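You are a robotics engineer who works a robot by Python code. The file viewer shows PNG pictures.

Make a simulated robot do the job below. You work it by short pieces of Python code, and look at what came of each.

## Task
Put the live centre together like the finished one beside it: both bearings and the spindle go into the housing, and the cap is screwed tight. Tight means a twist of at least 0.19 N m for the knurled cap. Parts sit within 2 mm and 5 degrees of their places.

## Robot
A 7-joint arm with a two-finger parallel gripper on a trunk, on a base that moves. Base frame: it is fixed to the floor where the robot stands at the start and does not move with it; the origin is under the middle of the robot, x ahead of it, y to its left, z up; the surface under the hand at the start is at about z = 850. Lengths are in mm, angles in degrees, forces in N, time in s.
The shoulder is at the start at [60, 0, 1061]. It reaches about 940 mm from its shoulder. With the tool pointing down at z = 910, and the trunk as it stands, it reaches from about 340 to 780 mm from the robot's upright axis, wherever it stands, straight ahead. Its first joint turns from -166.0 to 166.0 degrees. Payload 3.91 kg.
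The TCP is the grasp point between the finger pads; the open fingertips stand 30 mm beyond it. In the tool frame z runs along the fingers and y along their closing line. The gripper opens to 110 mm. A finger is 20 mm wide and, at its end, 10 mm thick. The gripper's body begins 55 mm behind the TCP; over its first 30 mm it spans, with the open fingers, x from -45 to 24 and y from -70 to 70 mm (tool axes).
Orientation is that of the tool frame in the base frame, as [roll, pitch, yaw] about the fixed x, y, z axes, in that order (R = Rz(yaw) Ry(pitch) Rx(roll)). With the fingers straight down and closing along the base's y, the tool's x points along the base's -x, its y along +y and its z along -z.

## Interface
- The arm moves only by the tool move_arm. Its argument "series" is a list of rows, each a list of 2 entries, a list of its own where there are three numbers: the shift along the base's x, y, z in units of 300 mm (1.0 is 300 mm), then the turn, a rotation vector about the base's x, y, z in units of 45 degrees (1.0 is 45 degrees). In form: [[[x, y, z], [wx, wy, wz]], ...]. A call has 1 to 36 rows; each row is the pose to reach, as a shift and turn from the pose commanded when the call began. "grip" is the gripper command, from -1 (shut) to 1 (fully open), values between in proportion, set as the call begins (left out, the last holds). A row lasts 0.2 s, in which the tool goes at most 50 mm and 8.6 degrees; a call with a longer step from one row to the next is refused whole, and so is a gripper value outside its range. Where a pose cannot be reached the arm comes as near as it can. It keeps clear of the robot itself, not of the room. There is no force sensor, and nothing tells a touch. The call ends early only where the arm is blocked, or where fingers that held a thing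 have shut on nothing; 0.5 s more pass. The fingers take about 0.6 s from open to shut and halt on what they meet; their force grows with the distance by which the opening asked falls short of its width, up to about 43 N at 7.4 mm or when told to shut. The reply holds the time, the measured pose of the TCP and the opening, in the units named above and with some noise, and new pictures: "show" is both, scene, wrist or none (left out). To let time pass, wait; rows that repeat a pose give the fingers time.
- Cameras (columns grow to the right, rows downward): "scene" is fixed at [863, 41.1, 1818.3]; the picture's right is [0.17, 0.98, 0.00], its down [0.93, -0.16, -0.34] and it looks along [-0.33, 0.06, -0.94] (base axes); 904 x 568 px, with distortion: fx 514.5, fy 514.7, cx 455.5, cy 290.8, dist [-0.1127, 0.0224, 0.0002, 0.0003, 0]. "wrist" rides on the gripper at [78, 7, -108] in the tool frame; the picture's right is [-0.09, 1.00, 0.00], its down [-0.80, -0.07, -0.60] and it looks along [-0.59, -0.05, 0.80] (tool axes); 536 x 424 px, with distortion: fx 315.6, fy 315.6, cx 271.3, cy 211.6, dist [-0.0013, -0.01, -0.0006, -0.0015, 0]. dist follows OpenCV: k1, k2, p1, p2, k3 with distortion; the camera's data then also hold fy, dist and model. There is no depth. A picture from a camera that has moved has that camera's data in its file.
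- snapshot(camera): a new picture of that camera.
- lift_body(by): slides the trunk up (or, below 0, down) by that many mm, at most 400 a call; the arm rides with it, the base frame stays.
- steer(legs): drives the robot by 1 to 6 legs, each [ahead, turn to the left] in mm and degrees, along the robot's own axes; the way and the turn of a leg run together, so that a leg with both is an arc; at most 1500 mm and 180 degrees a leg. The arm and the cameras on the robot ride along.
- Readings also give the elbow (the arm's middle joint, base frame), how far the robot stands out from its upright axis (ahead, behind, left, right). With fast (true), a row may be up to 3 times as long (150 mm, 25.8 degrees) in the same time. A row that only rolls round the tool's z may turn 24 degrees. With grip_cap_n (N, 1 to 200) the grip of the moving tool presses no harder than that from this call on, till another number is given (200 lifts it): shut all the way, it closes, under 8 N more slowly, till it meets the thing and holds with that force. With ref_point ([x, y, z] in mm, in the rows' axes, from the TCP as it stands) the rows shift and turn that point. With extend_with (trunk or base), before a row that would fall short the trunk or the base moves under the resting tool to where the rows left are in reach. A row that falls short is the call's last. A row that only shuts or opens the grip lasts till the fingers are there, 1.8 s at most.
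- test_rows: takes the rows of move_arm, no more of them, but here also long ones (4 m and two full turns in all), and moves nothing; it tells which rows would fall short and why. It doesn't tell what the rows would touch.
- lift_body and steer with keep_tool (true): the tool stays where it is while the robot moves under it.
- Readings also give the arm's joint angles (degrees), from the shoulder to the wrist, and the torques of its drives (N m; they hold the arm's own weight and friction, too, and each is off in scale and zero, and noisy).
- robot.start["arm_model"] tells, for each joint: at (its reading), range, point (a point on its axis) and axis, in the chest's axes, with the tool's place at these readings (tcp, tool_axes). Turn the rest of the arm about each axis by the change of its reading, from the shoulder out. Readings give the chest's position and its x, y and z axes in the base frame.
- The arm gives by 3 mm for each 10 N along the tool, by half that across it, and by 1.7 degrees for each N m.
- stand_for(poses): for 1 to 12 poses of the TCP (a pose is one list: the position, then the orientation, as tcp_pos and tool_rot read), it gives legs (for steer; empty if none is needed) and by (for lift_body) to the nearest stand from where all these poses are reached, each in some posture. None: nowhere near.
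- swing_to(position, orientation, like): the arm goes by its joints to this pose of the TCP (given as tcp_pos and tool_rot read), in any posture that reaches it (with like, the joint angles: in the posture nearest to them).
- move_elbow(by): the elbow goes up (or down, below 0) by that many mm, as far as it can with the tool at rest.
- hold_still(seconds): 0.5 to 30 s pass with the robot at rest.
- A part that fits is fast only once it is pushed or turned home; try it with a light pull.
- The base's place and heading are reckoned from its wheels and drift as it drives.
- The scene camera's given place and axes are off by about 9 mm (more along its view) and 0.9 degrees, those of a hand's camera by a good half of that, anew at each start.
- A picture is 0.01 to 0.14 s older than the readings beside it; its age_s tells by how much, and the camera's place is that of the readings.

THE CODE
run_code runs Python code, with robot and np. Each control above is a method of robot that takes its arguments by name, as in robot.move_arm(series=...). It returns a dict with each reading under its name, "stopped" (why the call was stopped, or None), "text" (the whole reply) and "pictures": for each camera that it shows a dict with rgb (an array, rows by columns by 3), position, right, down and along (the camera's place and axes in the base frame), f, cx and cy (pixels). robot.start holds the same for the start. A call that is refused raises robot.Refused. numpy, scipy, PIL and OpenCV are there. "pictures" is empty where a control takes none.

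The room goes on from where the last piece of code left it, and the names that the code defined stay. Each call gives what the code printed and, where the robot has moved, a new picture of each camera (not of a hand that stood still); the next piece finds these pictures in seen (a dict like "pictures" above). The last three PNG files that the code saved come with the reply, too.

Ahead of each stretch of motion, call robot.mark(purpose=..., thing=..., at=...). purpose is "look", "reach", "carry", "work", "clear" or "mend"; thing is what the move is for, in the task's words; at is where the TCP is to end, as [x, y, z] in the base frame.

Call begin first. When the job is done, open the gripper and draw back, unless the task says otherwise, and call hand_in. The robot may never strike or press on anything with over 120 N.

Request:
begin()

```text
The code runs in /workdir/runs/start0.
t: 0.0
tcp_pos: [399.4, -86.0, 1229.6]
tool_rot: [180.0, -0.1, 179.9]
gripper_width: 110.0
joint angles: [26.4, -6.0, 10.9, 103.5, 1.1, 82.4, -15.6]
joint torques: [-0.13, -7.5, -0.38, -6.87, 0.0, -0.04, 0.0]
elbow: [61.8, 6.4, 1441.7]
trunk travel left (down, up): [-506.0, 104.0]
robot x, y, heading: [-0.6, 1.8, 0.1]
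stands out: [448.0, 250.0, 258.0, 258.0]
chest position: [-0.7, -0.1, 1060.4]
chest axes: [[1.0, 0.0, 0.0], [0.0, 1.0, -0.0001], [0.0, 0.0001, 1.0]]
at 0 s; pictures: scene, wrist
```

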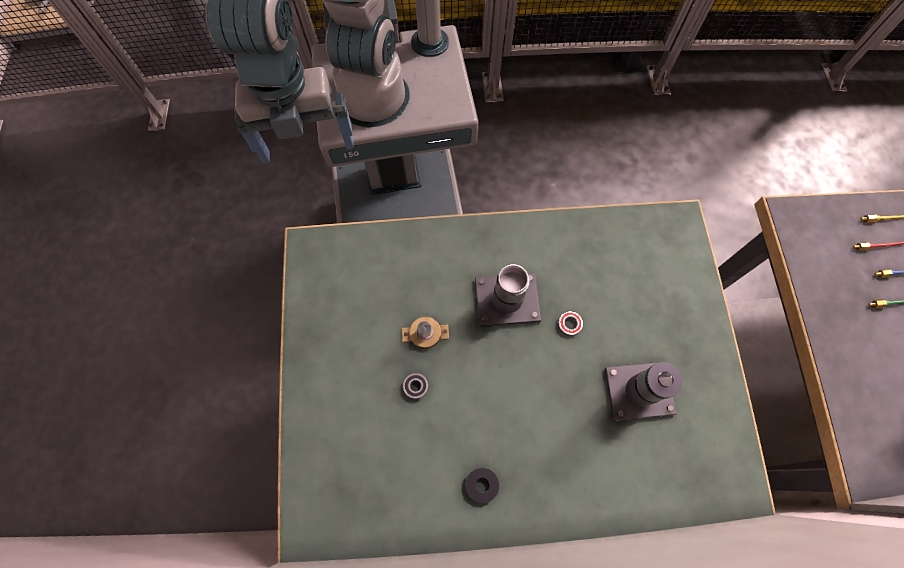

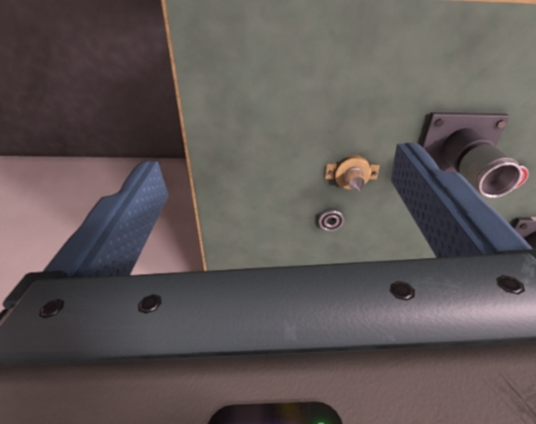

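```python
from PIL import Image
import cv2
s=robot.start
print({k:v for k,v in s.items() if k not in('pictures','text')})
for c,p in s['pictures'].items():
    print(c,{k:v for k,v in p.items() if k!='rgb'})
def crop(p,box,k,name):
    im=Image.fromarray(p['rgb'] if isinstance(p,dict) else p).crop(box)
    im=im.resize((im.width*k,im.height*k),Image.BICUBIC); im.save(name)
sc=s['pictures']['scene']
crop(sc,(385,250,605,410),6,'a.png')
crop(sc,(580,335,710,440),8,'b.png')
crop(s['pictures']['wrist'],(300,100,536,260),5,'c.png')
```

```text
{'stopped': None, 't': 0.0, 'tcp_pos': [399.4, -86.0, 1229.6], 'tool_rot': [180.0, -0.1, 179.9], 'gripper_width': 110.0, 'joint angles': [26.4, -6.0, 10.9, 103.5, 1.1, 82.4, -15.6], 'joint torques': [-0.13, -7.5, -0.38, -6.87, 0.0, -0.04, 0.0], 'elbow': [61.8, 6.4, 1441.7], 'trunk travel left (down, up)': [-506.0, 104.0], 'robot x, y, heading': [-0.6, 1.8, 0.1], 'stands out': [448.0, 250.0, 258.0, 258.0], 'chest position': [-0.7, -0.1, 1060.4], 'chest axes': [[1.0, 0.0, 0.0], [0.0, 1.0, -0.0001], [0.0, 0.0001, 1.0]], 'arm_model': {'at': [26.4, -6.0, 10.92, 103.47, 1.13, 82.37, -15.62], 'range': [[-164.0, 164.0], [-84.0, 118.0], [-147.0, 147.0], [2.0, 147.0], [-164.0, 164.0], [-115.0, 115.0], [-172.0, 172.0]], 'point': [[60.0, -0.1, -159.9], [60.0, -0.1, 0.1], [49.3, 5.2, 113.4], [60.7, 7.6, 381.9], [172.5, -23.1, 404.6], [399.7, -86.9, 373.2], [399.7, -86.9, 303.2]], 'axis': [[0.0, 0.0001, -1.0], [0.4447, 0.8957, 0.0001], [-0.0936, 0.0464, 0.9945], [0.2678, 0.9633, -0.0197], [0.9543, -0.2681, -0.1319], [0.2704, 0.9627, -0.0001], [0.0009, -0.0004, -1.0]], 'slides': [False, False, False, False, False, False, False], 'tcp': [399.9, -87.0, 168.2], 'tool_axes': [[-1.0, 0.0012, -0.0009], [0.0012, 1.0, -0.0004], [0.0009, -0.0004, -1.0]]}}
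scene {'position': array([ 863. ,   41.1, 1818.3]), 'right': array([0.175 , 0.9846, 0.    ]), 'down': array([ 0.9267, -0.1647, -0.3379]), 'along': array([-0.3327,  0.0591, -0.9412]), 'f': 514.5, 'cx': 455.5, 'cy': 290.8, 'fy': 514.7, 'dist': array([-0.1127,  0.0224,  0.0002,  0.0003,  0.    ]), 'model': 'radial', 'age_s': 0.051}
wrist {'position': array([ 321.7,  -80.2, 1337.7]), 'right': array([ 8.87e-02,  9.96e-01, -3.00e-04]), 'down': array([ 0.8006, -0.0711,  0.5949]), 'along': array([ 0.5926, -0.053 , -0.8038]), 'f': 315.6, 'cx': 271.3, 'cy': 211.6, 'fy': 315.6, 'dist': array([-0.0013, -0.01  , -0.0006, -0.0015,  0.    ]), 'model': 'radial', 'age_s': 0.037}
at 0 s; pictures: a.png, b.png, c.png
```

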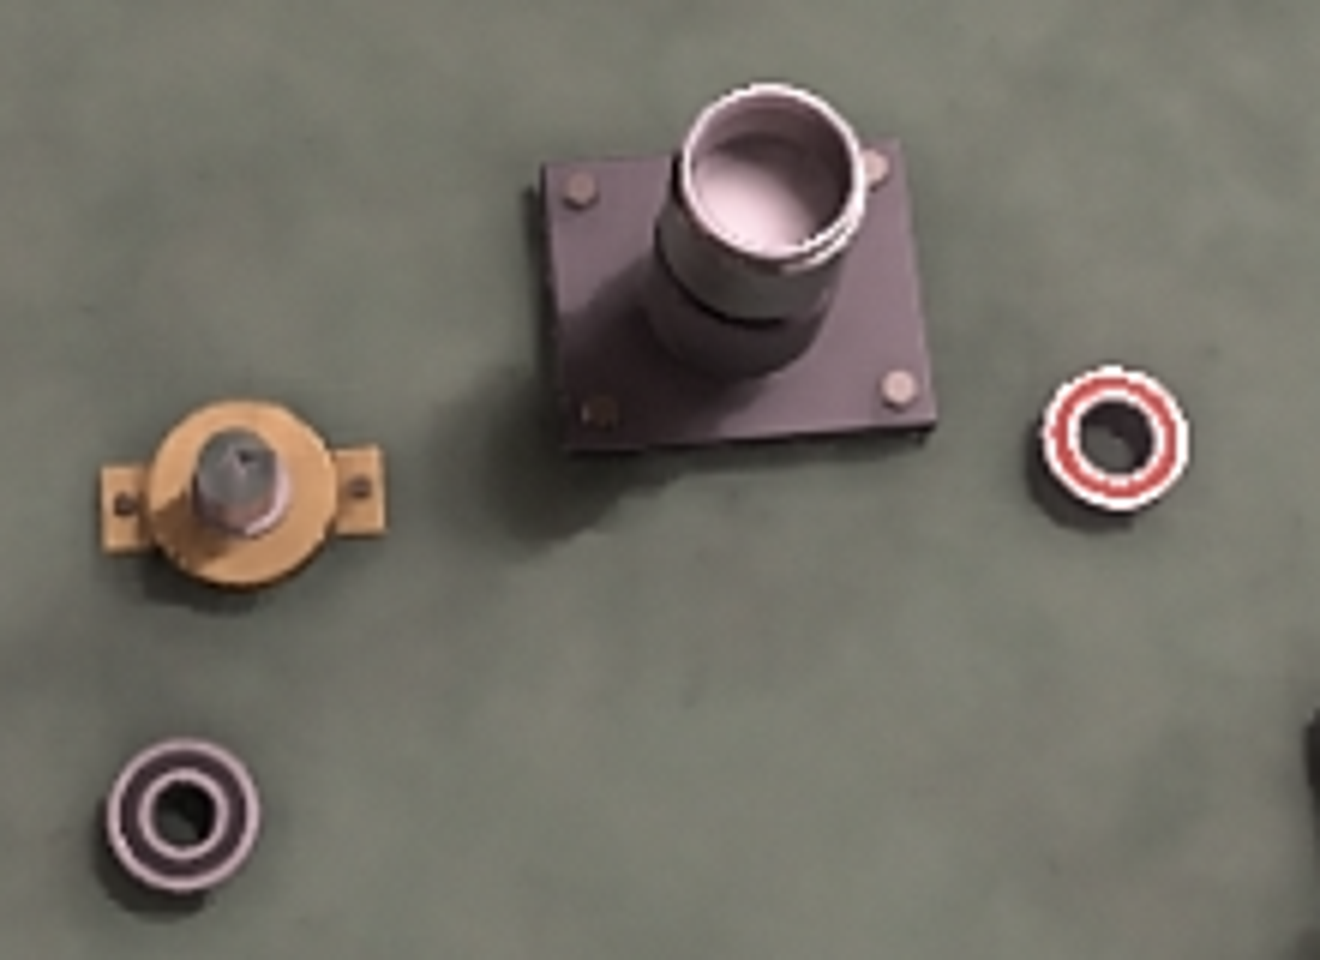

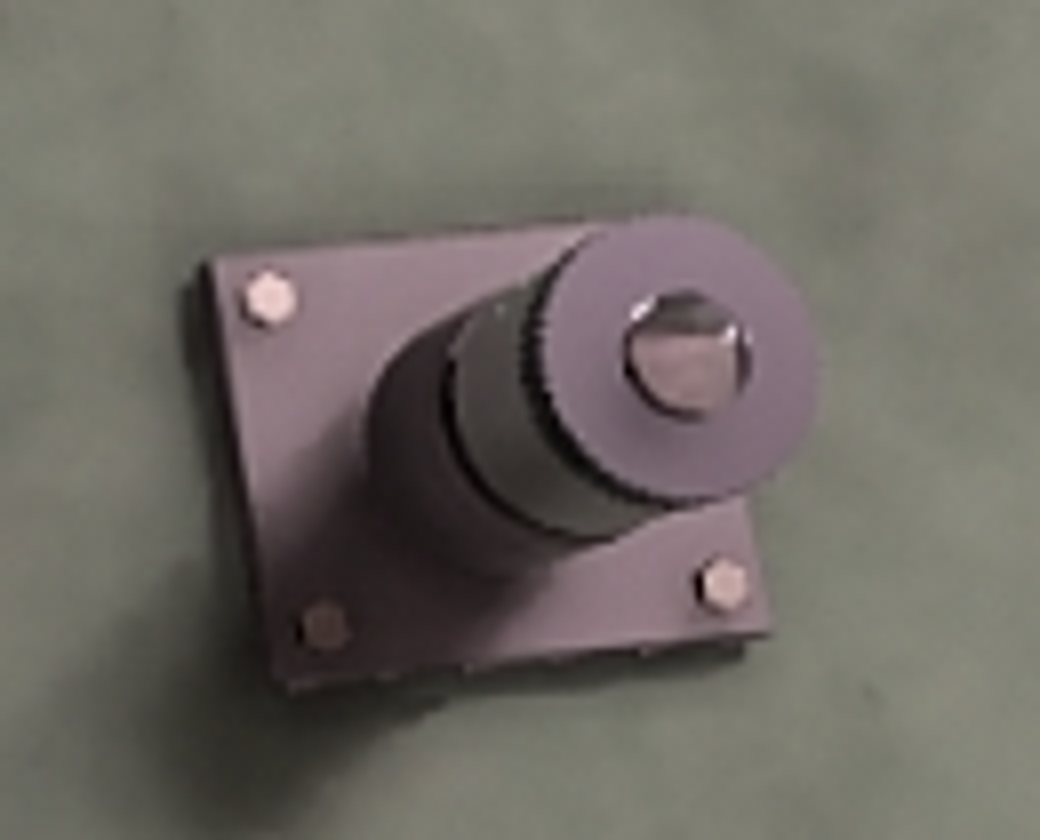

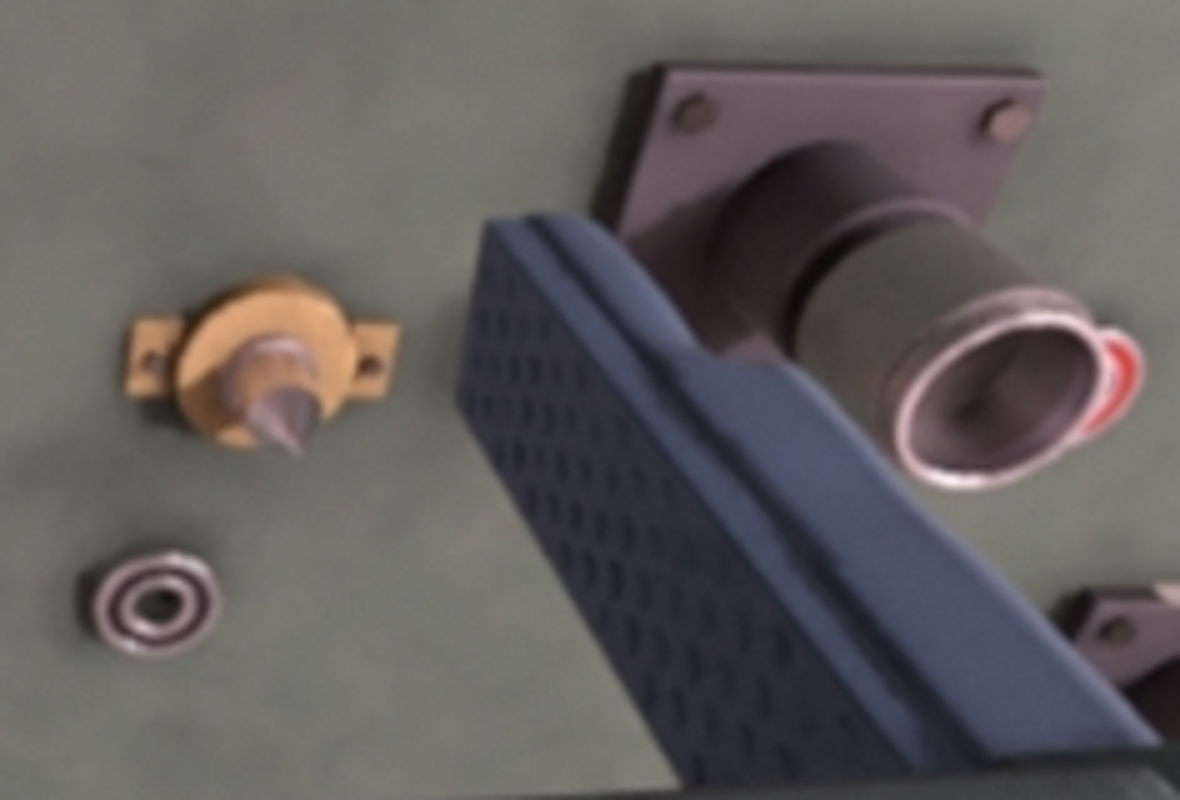

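```python
from scipy.spatial.transform import Rotation as Rot
from scipy.optimize import least_squares
np.set_printoptions(precision=2,suppress=True,linewidth=150)
def Kof(p): return np.array([[p['f'],0,p['cx']],[0,p.get('fy',p['f']),p['cy']],[0,0,1.]])
def Rof(p):
    M=np.array([p['right'],p['down'],p['along']],float).T
    U,_,Vt=np.linalg.svd(M); return U@Vt
def ray(p,uv):
    uv=np.array(uv,float).reshape(-1,1,2)
    n=cv2.undistortPointsIter(uv,Kof(p),np.array(p['dist'],float),None,None,(3,50,1e-9)).reshape(-1,2)
    d=np.c_[n,np.ones(len(n))]@Rof(p).T
    return d/np.linalg.norm(d,axis=1,keepdims=True)
def onz(p,uv,z):
    d=ray(p,uv); o=np.array(p['position'],float)
    return (o+d*((z-o[2])/d[:,2:3])).squeeze()
def proj(p,X):
    X=np.array(X,float).reshape(-1,3)
    Xc=(X-np.array(p['position']))@Rof(p)
    uv,_=cv2.projectPoints(Xc,np.zeros(3),np.zeros(3),Kof(p),np.array(p['dist'],float))
    return uv.reshape(-1,2)
def tri(obs):
    A=np.zeros((3,3));b=np.zeros(3)
    for p,uv in obs:
        d=ray(p,uv)[0];M=np.eye(3)-np.outer(d,d);A+=M;b+=M@np.array(p['position'])
    X=np.linalg.solve(A,b)
    return X,[proj(p,X)[0]-uv for p,uv in obs]
def avg(cam,n=6):
    rs=[robot.snapshot(camera=cam) for i in range(n)]
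    ps=[r['pictures'][cam] for r in rs]
    p=dict(ps[-1]); p['rgbf']=np.mean([q['rgb'].astype(float) for q in ps],0); p['rgb']=p['rgbf'].round().astype(np.uint8)
    for k in('position','right','down','along'): p[k]=np.mean([q[k] for q in ps],0)
    if 'tcp_pos' in rs[0]:
        p['tcp']=np.mean([r['tcp_pos'] for r in rs],0)
        p['R']=Rot.from_euler('xyz',[r['tool_rot'] for r in rs],degrees=True).mean().as_matrix()
        p['gw']=np.mean([r['gripper_width'] for r in rs])
    p['last']={k:v for k,v in rs[-1].items() if k not in('pictures','text')}
    return p
S0=avg('scene',8);W0=avg('wrist',8)
print(W0['last']); print(W0['position'],W0.get('tcp'))
crop(S0,(385,250,605,410),6,'a.png')
crop(S0,(440,455,520,520),10,'b.png')
crop(W0,(300,140,400,240),10,'c.png')
def A(x,y): return (385+(x+.5)/6-.5,250+(y+.5)/6-.5)
def C(x,y): return (300+(x+.5)/5-.5,100+(y+.5)/5-.5)
for n,a,c in [('bear',A(184,815),C(157,603)),('tip',A(243,452),C(299,455)),('scrL',A(125,505),C(152,362)),('scrR',A(360,487),C(370,365)),('rim',A(772,172),C(1000,400)),('bolt1',A(580,188),C(695,114)),('bolt2',A(872,166),C(1008,121))]:
    print(n,*tri([(S0,a),(W0,c)]))
```

```text
{'stopped': None, 'taken': ''}
[ 321.7  -80.2 1337.7] None
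bear [696.9   -2.87 870.12] [array([ 1.04, -0.43]), array([-1.08,  0.27])]
tip [600.55  32.6  921.06] [array([ 0.45, -0.23]), array([-0.59,  0.16])]
scrL [595.09  -6.52 866.36] [array([ 1.07, -0.46]), array([-1.28,  0.36])]
scrR [602.36  67.8  867.03] [array([ 0.83, -0.46]), array([-1.08,  0.31])]
rim [560.34 198.9  980.16] [array([ 0.79, -0.74]), array([-1.68,  0.44])]
bolt1 [518.   154.58 876.32] [array([ 0.46, -0.37]), array([-0.84,  0.3 ])]
bolt2 [527.68 249.92 877.58] [array([ 0.31, -0.31]), array([-0.67,  0.23])]
at 0 s; pictures: a.png, b.png, c.png
```

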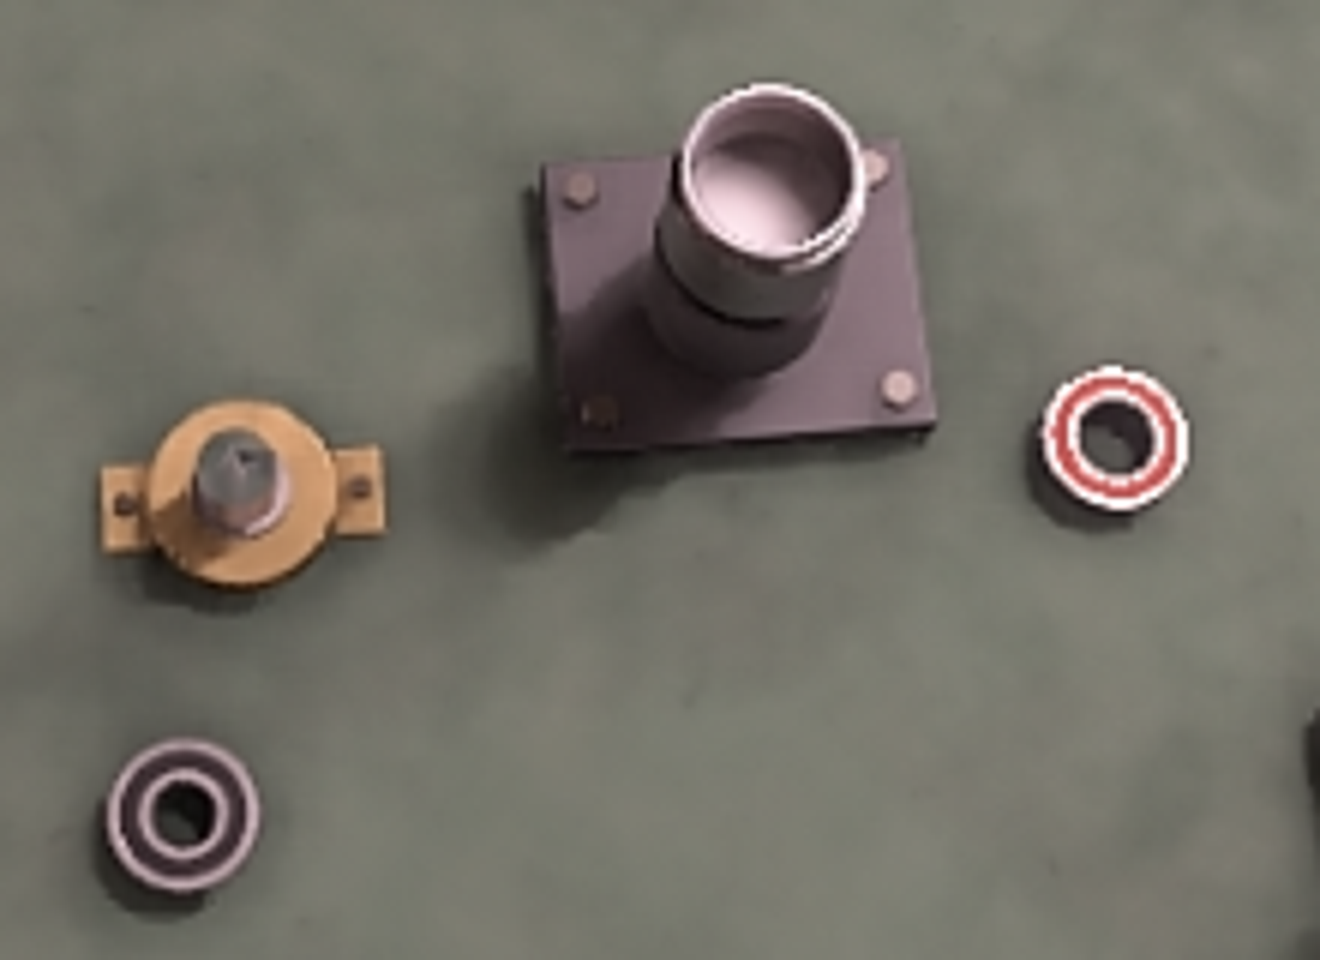

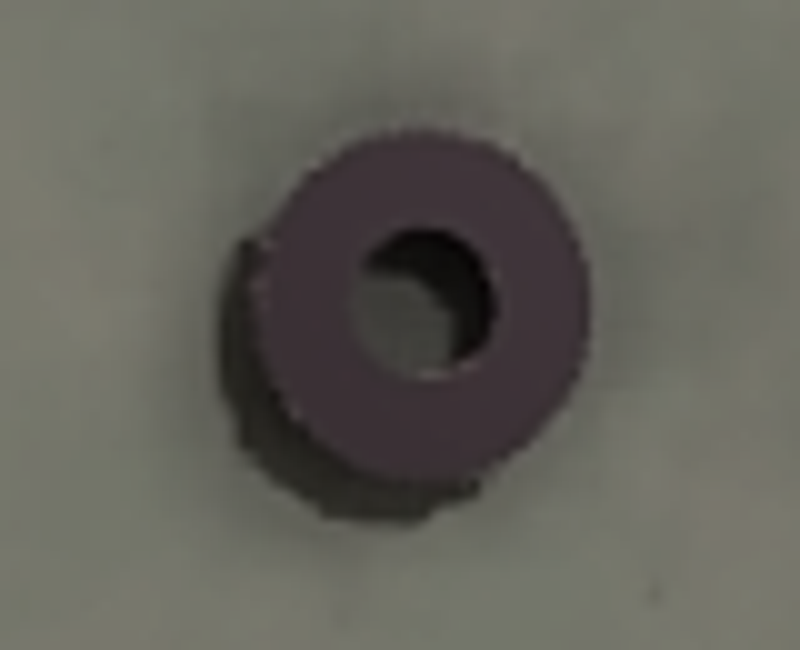

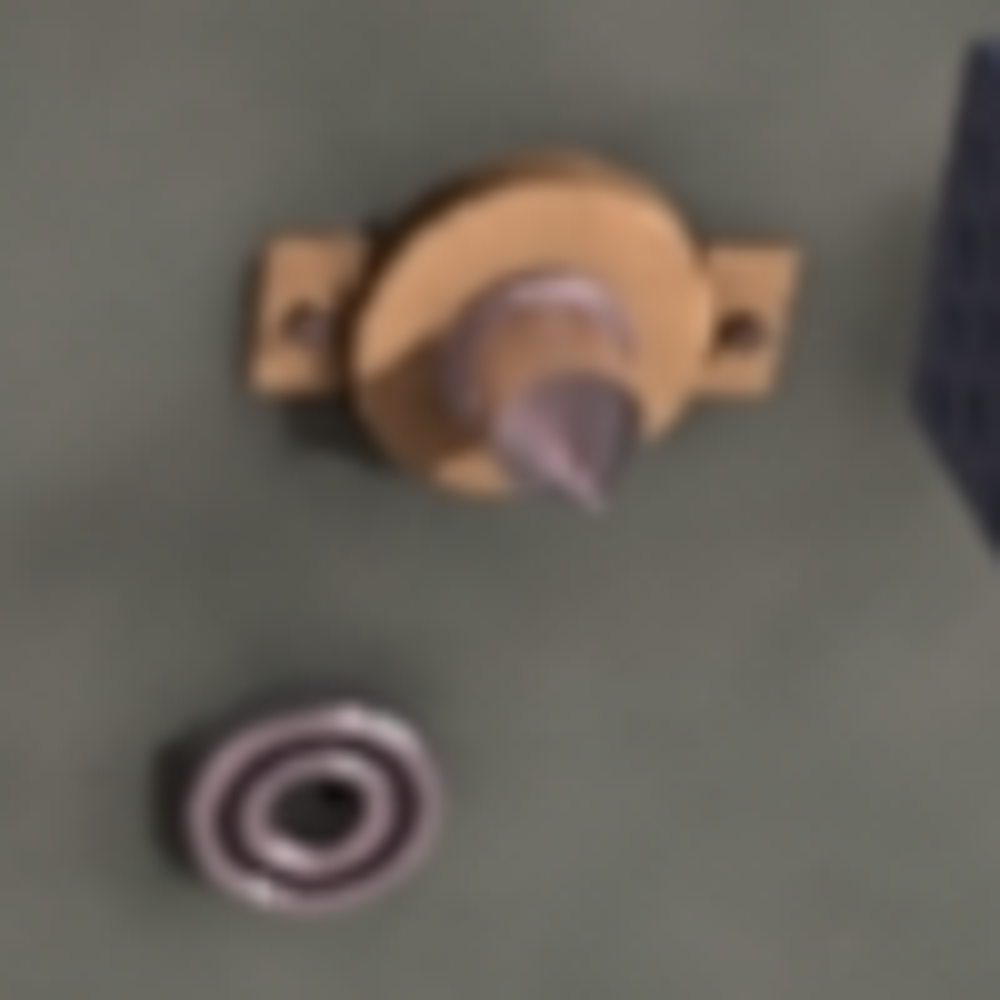

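```python
for n,uv,z in [('black',A(184,815),864),('red',A(1115,438),862),('cap',(481.8,485),868),('rim',A(772,172),975),('fin',(580+680/8,335+355/8),980),('tblNL',(286,228),850),('tblNR',(699,200.5),850),('tblmid',(400,218.5),850),('tblFL',(279,561),850),('chestL',(330,164),860),('chestR',(472,145),860),('chestLtop',(322,147),900),('chestRtop',(476,122),900),('baseL',(338,168),300),('baseR',(450,152),300)]:
    print(n,onz(S0,uv,z))
def dist(p,a,b,z): return np.linalg.norm(onz(p,a,z)-onz(p,b,z))
print('black OD',dist(S0,A(107,815),A(261,815),864),'ID',dist(S0,A(152,813),A(216,813),864))
print('red OD',dist(S0,A(1041,438),A(1190,438),862),'ID',dist(S0,A(1078,438),A(1154,438),862))
print('rim OD',dist(S0,A(680,172),A(866,172),975),'ID',dist(S0,A(690,172),A(855,172),975))
print('cap OD',dist(S0,(440+25.2,485),(440+59.2,485),868),'ID',dist(S0,(440+34.8,485),(440+49.7,485),868))
crop(S0,(190,0,510,240),4,'a.png')
crop(W0,(60,130,220,290),6,'b.png')
crop(W0,(370,120,530,280),6,'c.png')
cp=onz(S0,(481.8,485),868)
print(robot.stand_for(poses=[[cp[0],cp[1],885,180,0,180],[cp[0],cp[1],960,180,0,180],[560,199,1060,180,0,180],[697,-3,885,180,0,180],[600,310,885,180,0,180]]))
```

```text
black [696.28  -5.19 864.  ]
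red [628.62 309.53 862.  ]
cap [891.19  82.87 868.  ]
rim [559.6 198.2 975. ]
fin [781.84 409.65 980.  ]
tblNL [ 318.33 -227.61  850.  ]
tblNR [406.6 666.5 850. ]
tblmid [340.37  14.8  850.  ]
tblFL [ 960.49 -289.69  850.  ]
chestL [ 183.52 -119.19  860.  ]
chestR [191.29 197.74 860.  ]
chestLtop [ 165.23 -126.17  900.  ]
chestRtop [161.36 211.14 900.  ]
baseL [-191.71 -186.48  300.  ]
baseR [-185.65  207.84  300.  ]
black OD 47.72052187145817 ID 19.834663859824705
red OD 48.78351213795058 ID 24.882221754309658
rim OD 54.6978969038839 ID 48.520658236671096
cap OD 59.65043294778557 ID 26.13866694160484
{'stopped': None, 'text': 'legs: [[0.0, 33.7], [270.4, 0.0], [0.0, -33.7]]\nby: 100.0', 'legs': [[0.0, 33.7], [270.4, 0.0], [0.0, -33.7]], 'by': 100.0, 'pictures': {}}
at 0 s; pictures: scene, wrist, a.png, b.png, c.png
```

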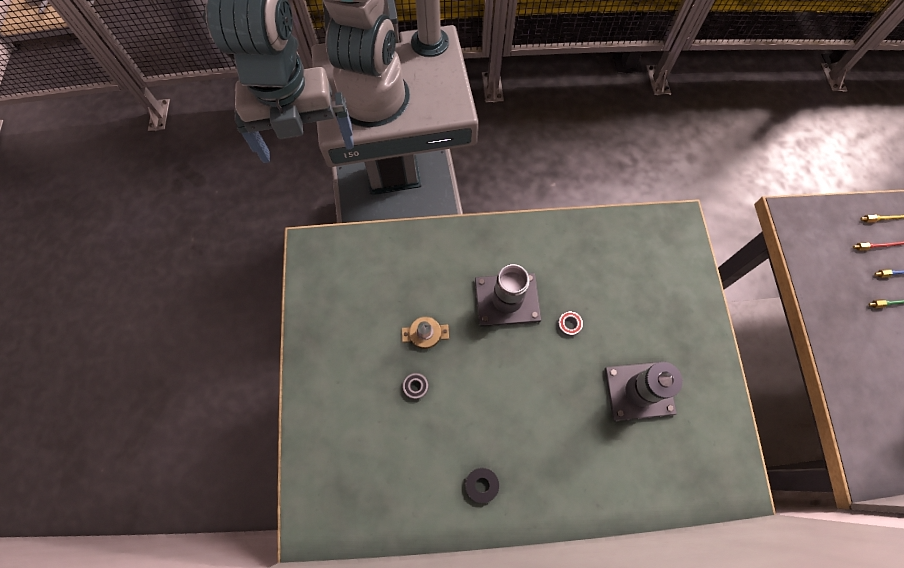

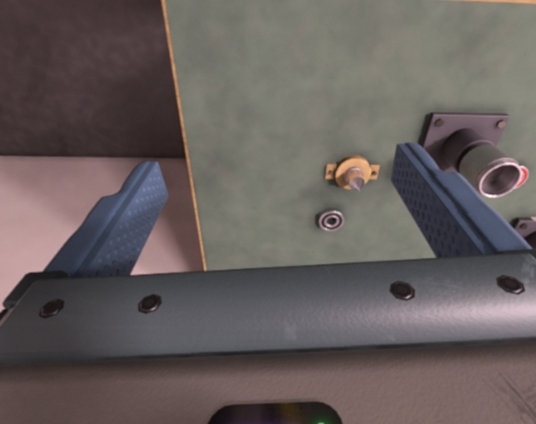

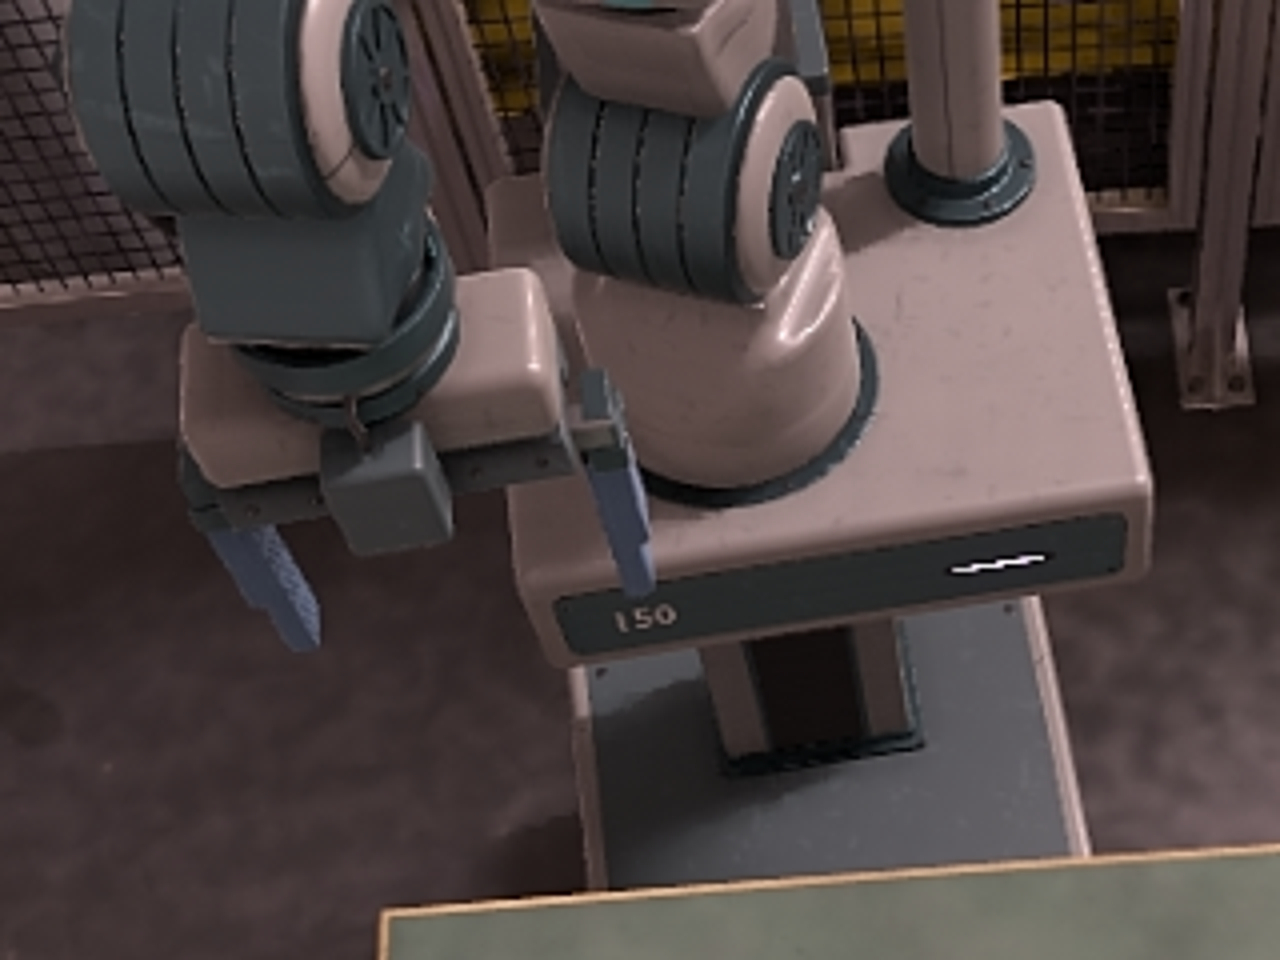

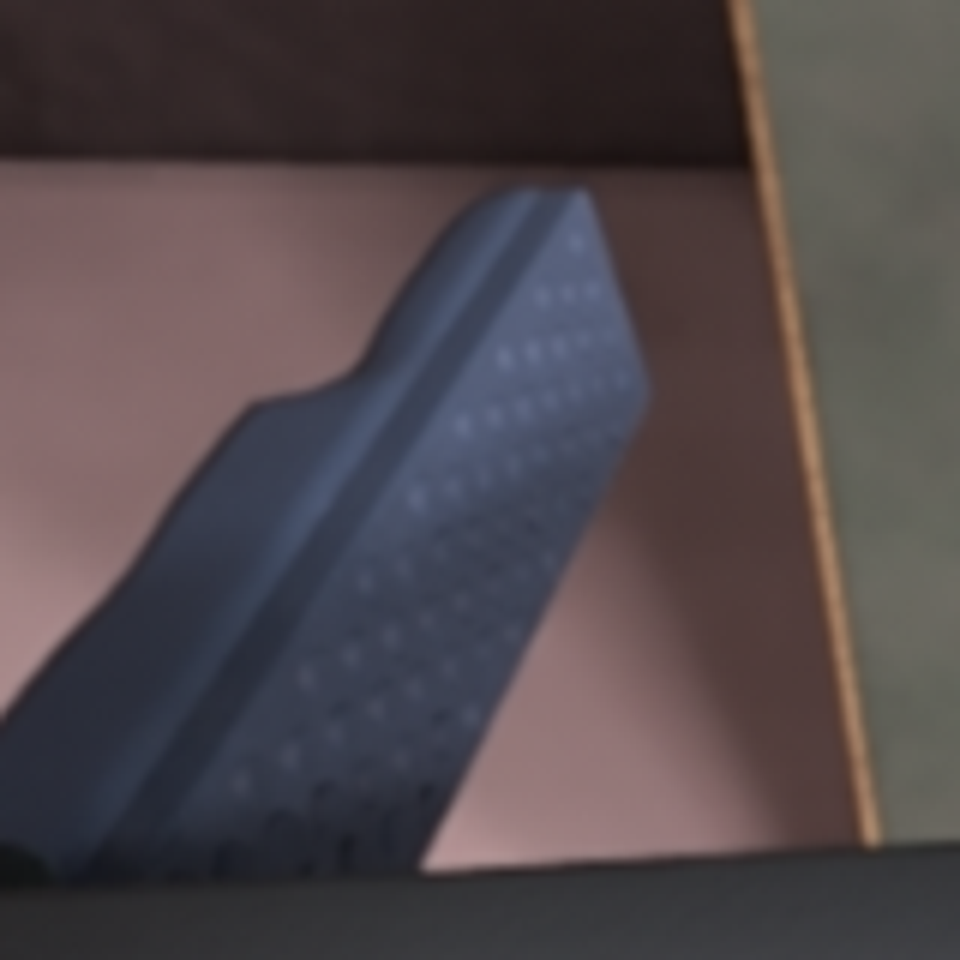

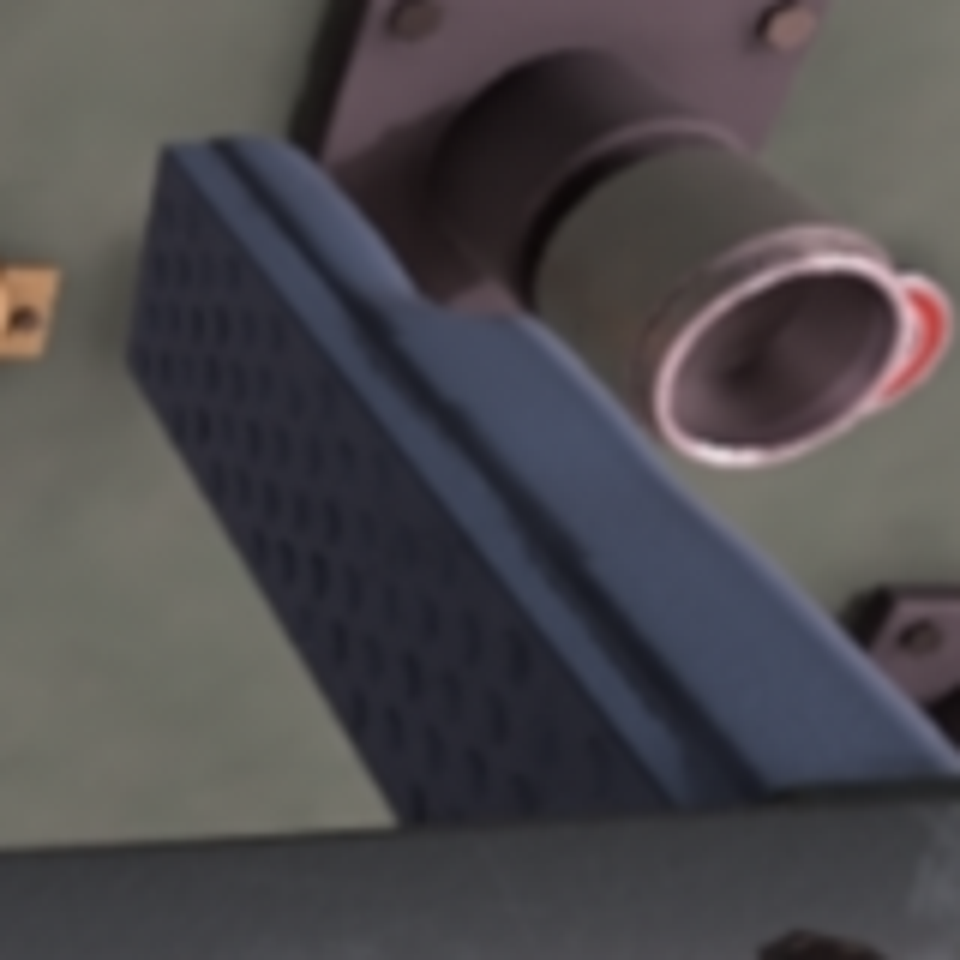

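```python
def gam(p,g=0.55): return (255*(p['rgbf']/255)**g).clip(0,255).astype(np.uint8)
crop(gam(S0),(240,110,520,260),5,'a.png')
crop(gam(S0),(680,170,904,540),3,'b.png')
crop(gam(W0),(0,0,536,160),3,'c.png')
for n,uv,z in [('t2NL',(763,198),850),('t2FL',(850,505),850),('leg top',(764,243),650),('leg',(722,280),300),('leg',(722,280),200),('leg',(722,280),400)]:
    print(n,onz(S0,uv,z))
t0=np.array(s['tcp_pos'])
for x in (760,780,795,810):
    r=robot.test_rows(series=[[list((np.array([x,0,888])-t0)/300),[0,0,0]]]); print(x,r['text'])
print(robot.stand_for(poses=[[cp[0],cp[1],885,180,0,180]])['text'])
```

```text
t2NL [423.65 819.47 850.  ]
t2FL [1069.93  755.34  850.  ]
leg top [460.33 929.35 650.  ]
leg [441.33 997.71 300.  ]
leg [ 413.56 1060.72  200.  ]
leg [469.11 934.7  400.  ]
760 every row is in reach
780 every row is in reach
795 every row is in reach
810 would fall short: row 1 (row 1: the arm is stretched; short by 24.0 mm and 0.0 degrees; no clear posture reaches the last pose from here; it does with the base 100.0 mm ahead and 0.0 to the left; it does with the tool turned by [21.0, -21.0, 0.0] degrees about the base axes; with extend_with the robot looks for a place from which the rows are in reach)
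legs: [[0.0, 26.6], [335.4, 0.0], [0.0, -26.6]]
by: 100.0
at 0 s; pictures: scene, wrist, a.png, b.png, c.png
```

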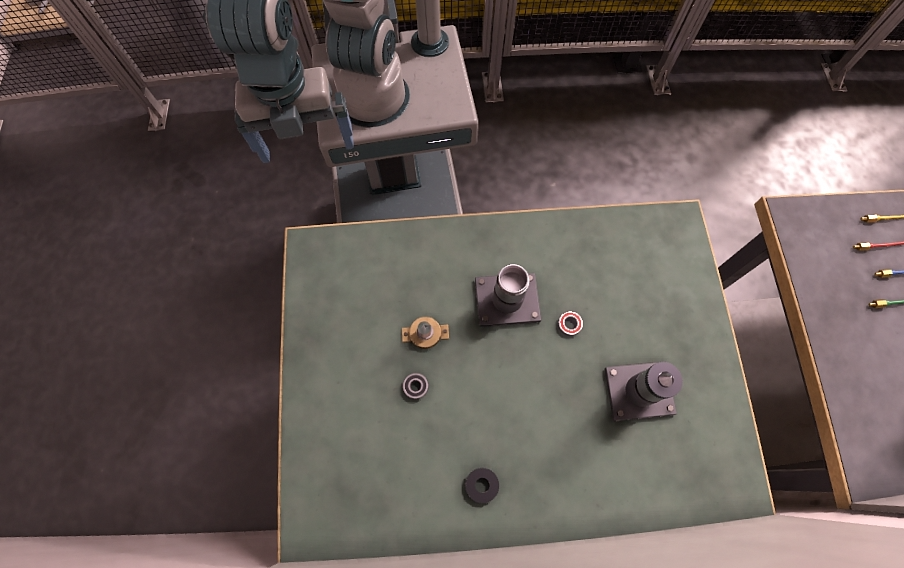

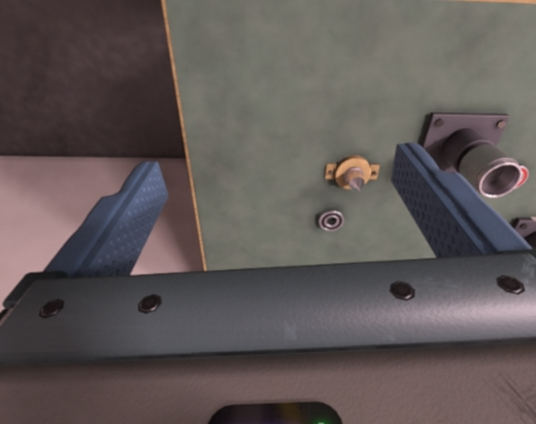

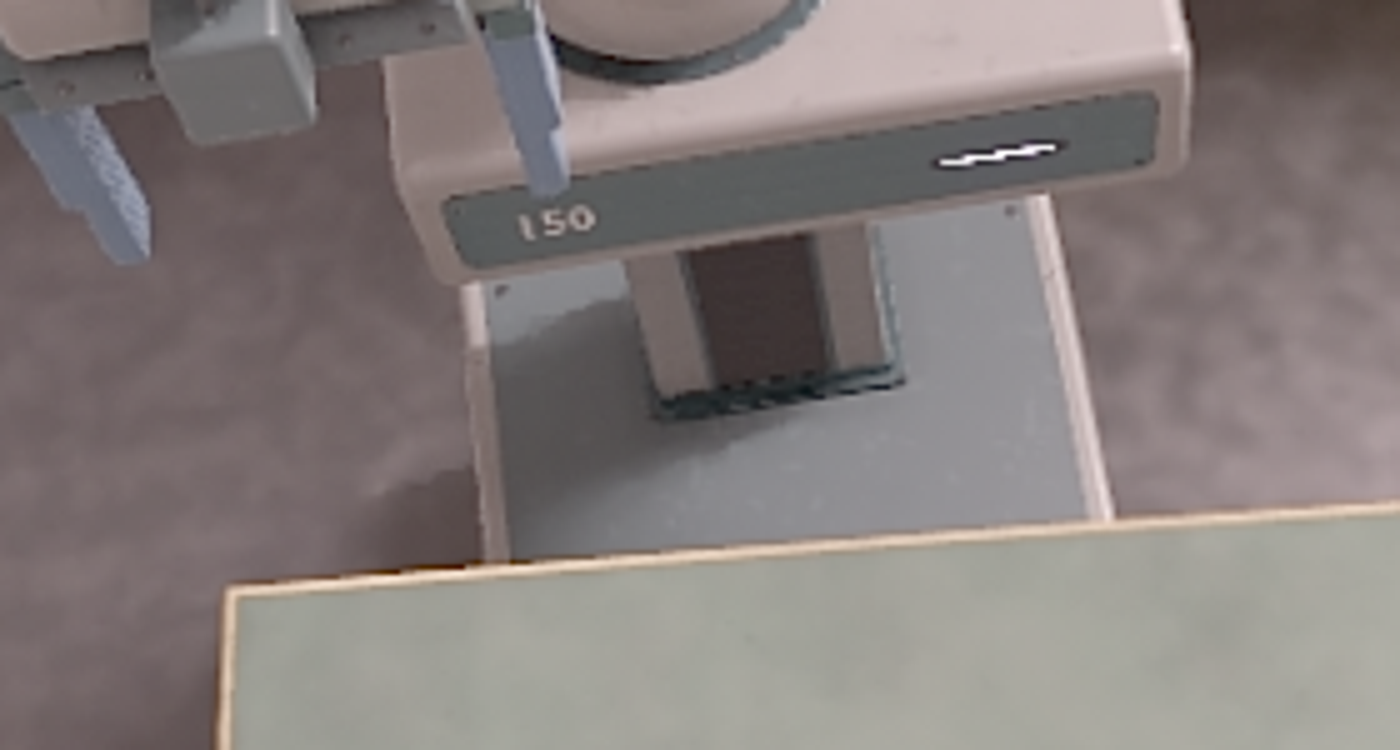

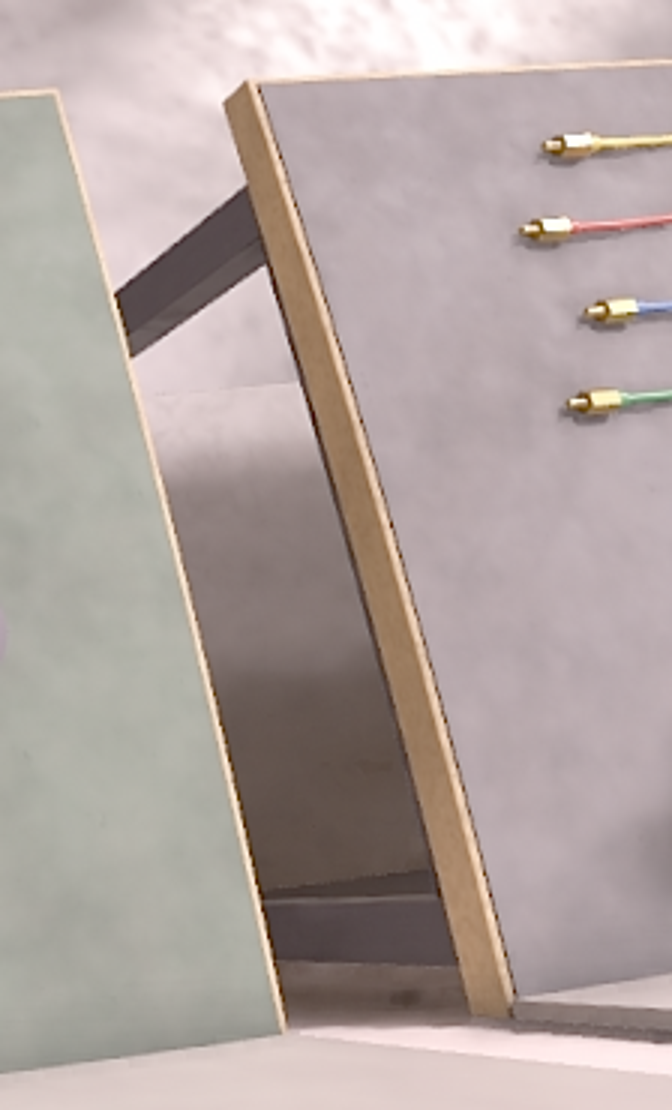

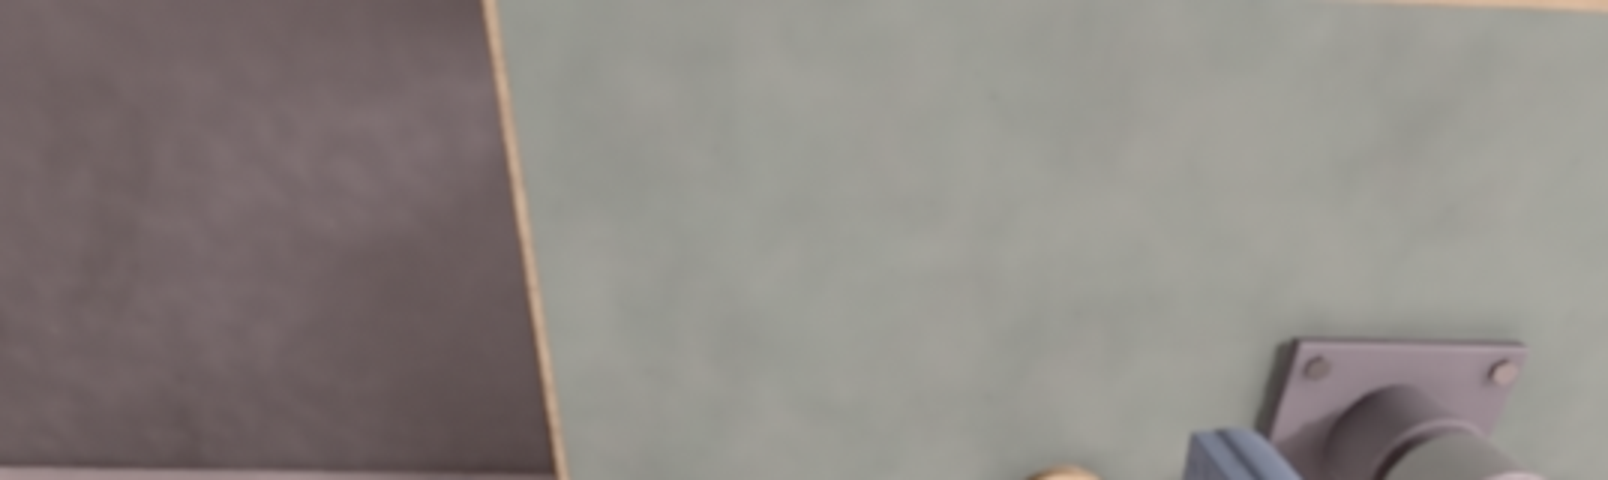

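```python
LOG=[]
def show(r,keys=('t','stopped','tcp_pos','tool_rot','gripper_width','joint angles','joint torques','chest position','robot x, y, heading')):
    global last
    last=r; LOG.append({k:v for k,v in r.items() if k not in('pictures',)})
    print({k:r.get(k) for k in keys})
robot.mark(purpose="reach",thing="small-bore bearing (stand from which all parts are in reach)",at=[530,292,1230])
r=robot.lift_body(by=100,keep_tool=True); show(r)
if r['stopped'] is None:
    r=robot.steer(legs=[[30,38],[170,0]]); show(r); print(r['text'])
```

```text
{'t': 2.1, 'stopped': None, 'tcp_pos': [399.6, -86.5, 1229.5], 'tool_rot': [180.0, -0.1, 179.9], 'gripper_width': 110.0, 'joint angles': [25.5, -3.4, 10.7, 117.3, 0.7, 66.0, -15.0], 'joint torques': [0.02, -8.71, -0.41, -6.79, 0.05, 0.06, -0.03], 'chest position': [1.7, -0.1, 1159.3], 'robot x, y, heading': [-0.6, 1.8, 0.1]}
{'t': 5.4, 'stopped': None, 'tcp_pos': [525.1, 295.2, 1230.5], 'tool_rot': [180.0, 0.1, -141.7], 'gripper_width': 110.0, 'joint angles': [25.5, -3.4, 10.7, 117.2, 0.7, 66.1, -15.0], 'joint torques': [0.07, -8.04, -0.49, -6.34, 0.09, -0.15, -0.06], 'chest position': [157.7, 114.4, 1160.1], 'robot x, y, heading': [161.4, 116.3, 38.5]}
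t: 5.4
tcp_pos: [525.1, 295.2, 1230.5]
tool_rot: [180.0, 0.1, -141.7]
gripper_width: 110.0
joint angles: [25.5, -3.4, 10.7, 117.2, 0.7, 66.1, -15.0]
joint torques: [0.07, -8.04, -0.49, -6.34, 0.09, -0.15, -0.06]
elbow: [217.6, 161.8, 1539.2]
trunk travel left (down, up): [-605.0, 5.0]
robot x, y, heading: [161.4, 116.3, 38.5]
stands out: [448.0, 259.0, 258.0, 258.0]
chest position: [157.7, 114.4, 1160.1]
chest axes: [[0.7836, 0.6213, 0.0008], [-0.6213, 0.7836, 0.0], [-0.0007, -0.0005, 1.0]]
at 5 s; pictures: scene, wrist
```

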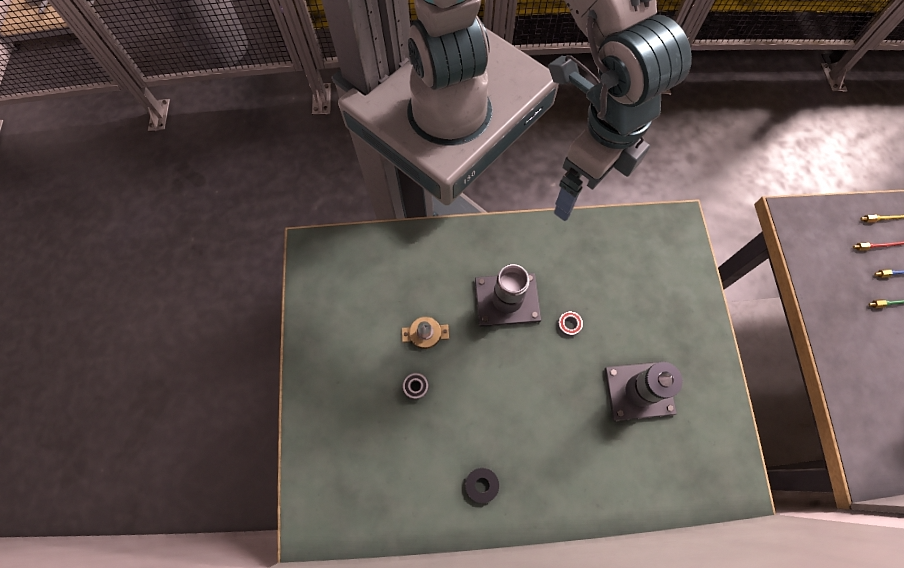

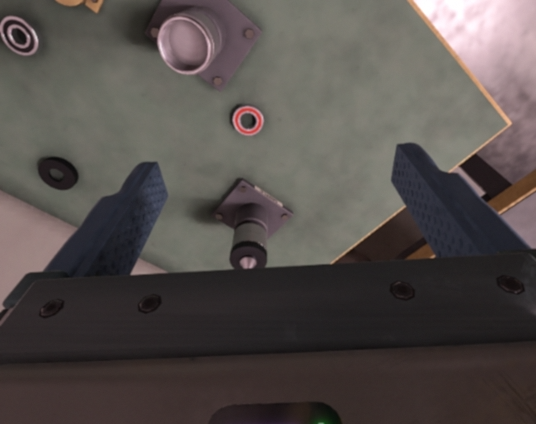

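```python
W1=avg('wrist',10);S1=avg('scene',6)
W1['rd']=LOG[-1]
print(W1['position'],W1['right'],W1['down'],W1['along'])
for i in range(3):
    q=robot.snapshot(camera='wrist')['pictures']['wrist'];print(q['position'],list(q['along']))
crop(W1,(130,0,280,150),7,'a.png')
crop(gam(W1,.7),(200,165,305,275),9,'b.png')
crop(gam(W1,.7),(0,0,120,200),6,'c.png')
```

```text
[ 460.7  252.3 1338.7] [-0.55  0.84 -0.  ] [0.67 0.44 0.6 ] [ 0.5   0.33 -0.8 ]
[ 460.7  252.3 1338.7] [np.float64(0.4987), np.float64(0.3277), np.float64(-0.8024)]
[ 460.7  252.3 1338.7] [np.float64(0.4987), np.float64(0.3277), np.float64(-0.8024)]
[ 460.7  252.3 1338.7] [np.float64(0.4987), np.float64(0.3277), np.float64(-0.8024)]
at 5 s; pictures: a.png, b.png, c.png
```

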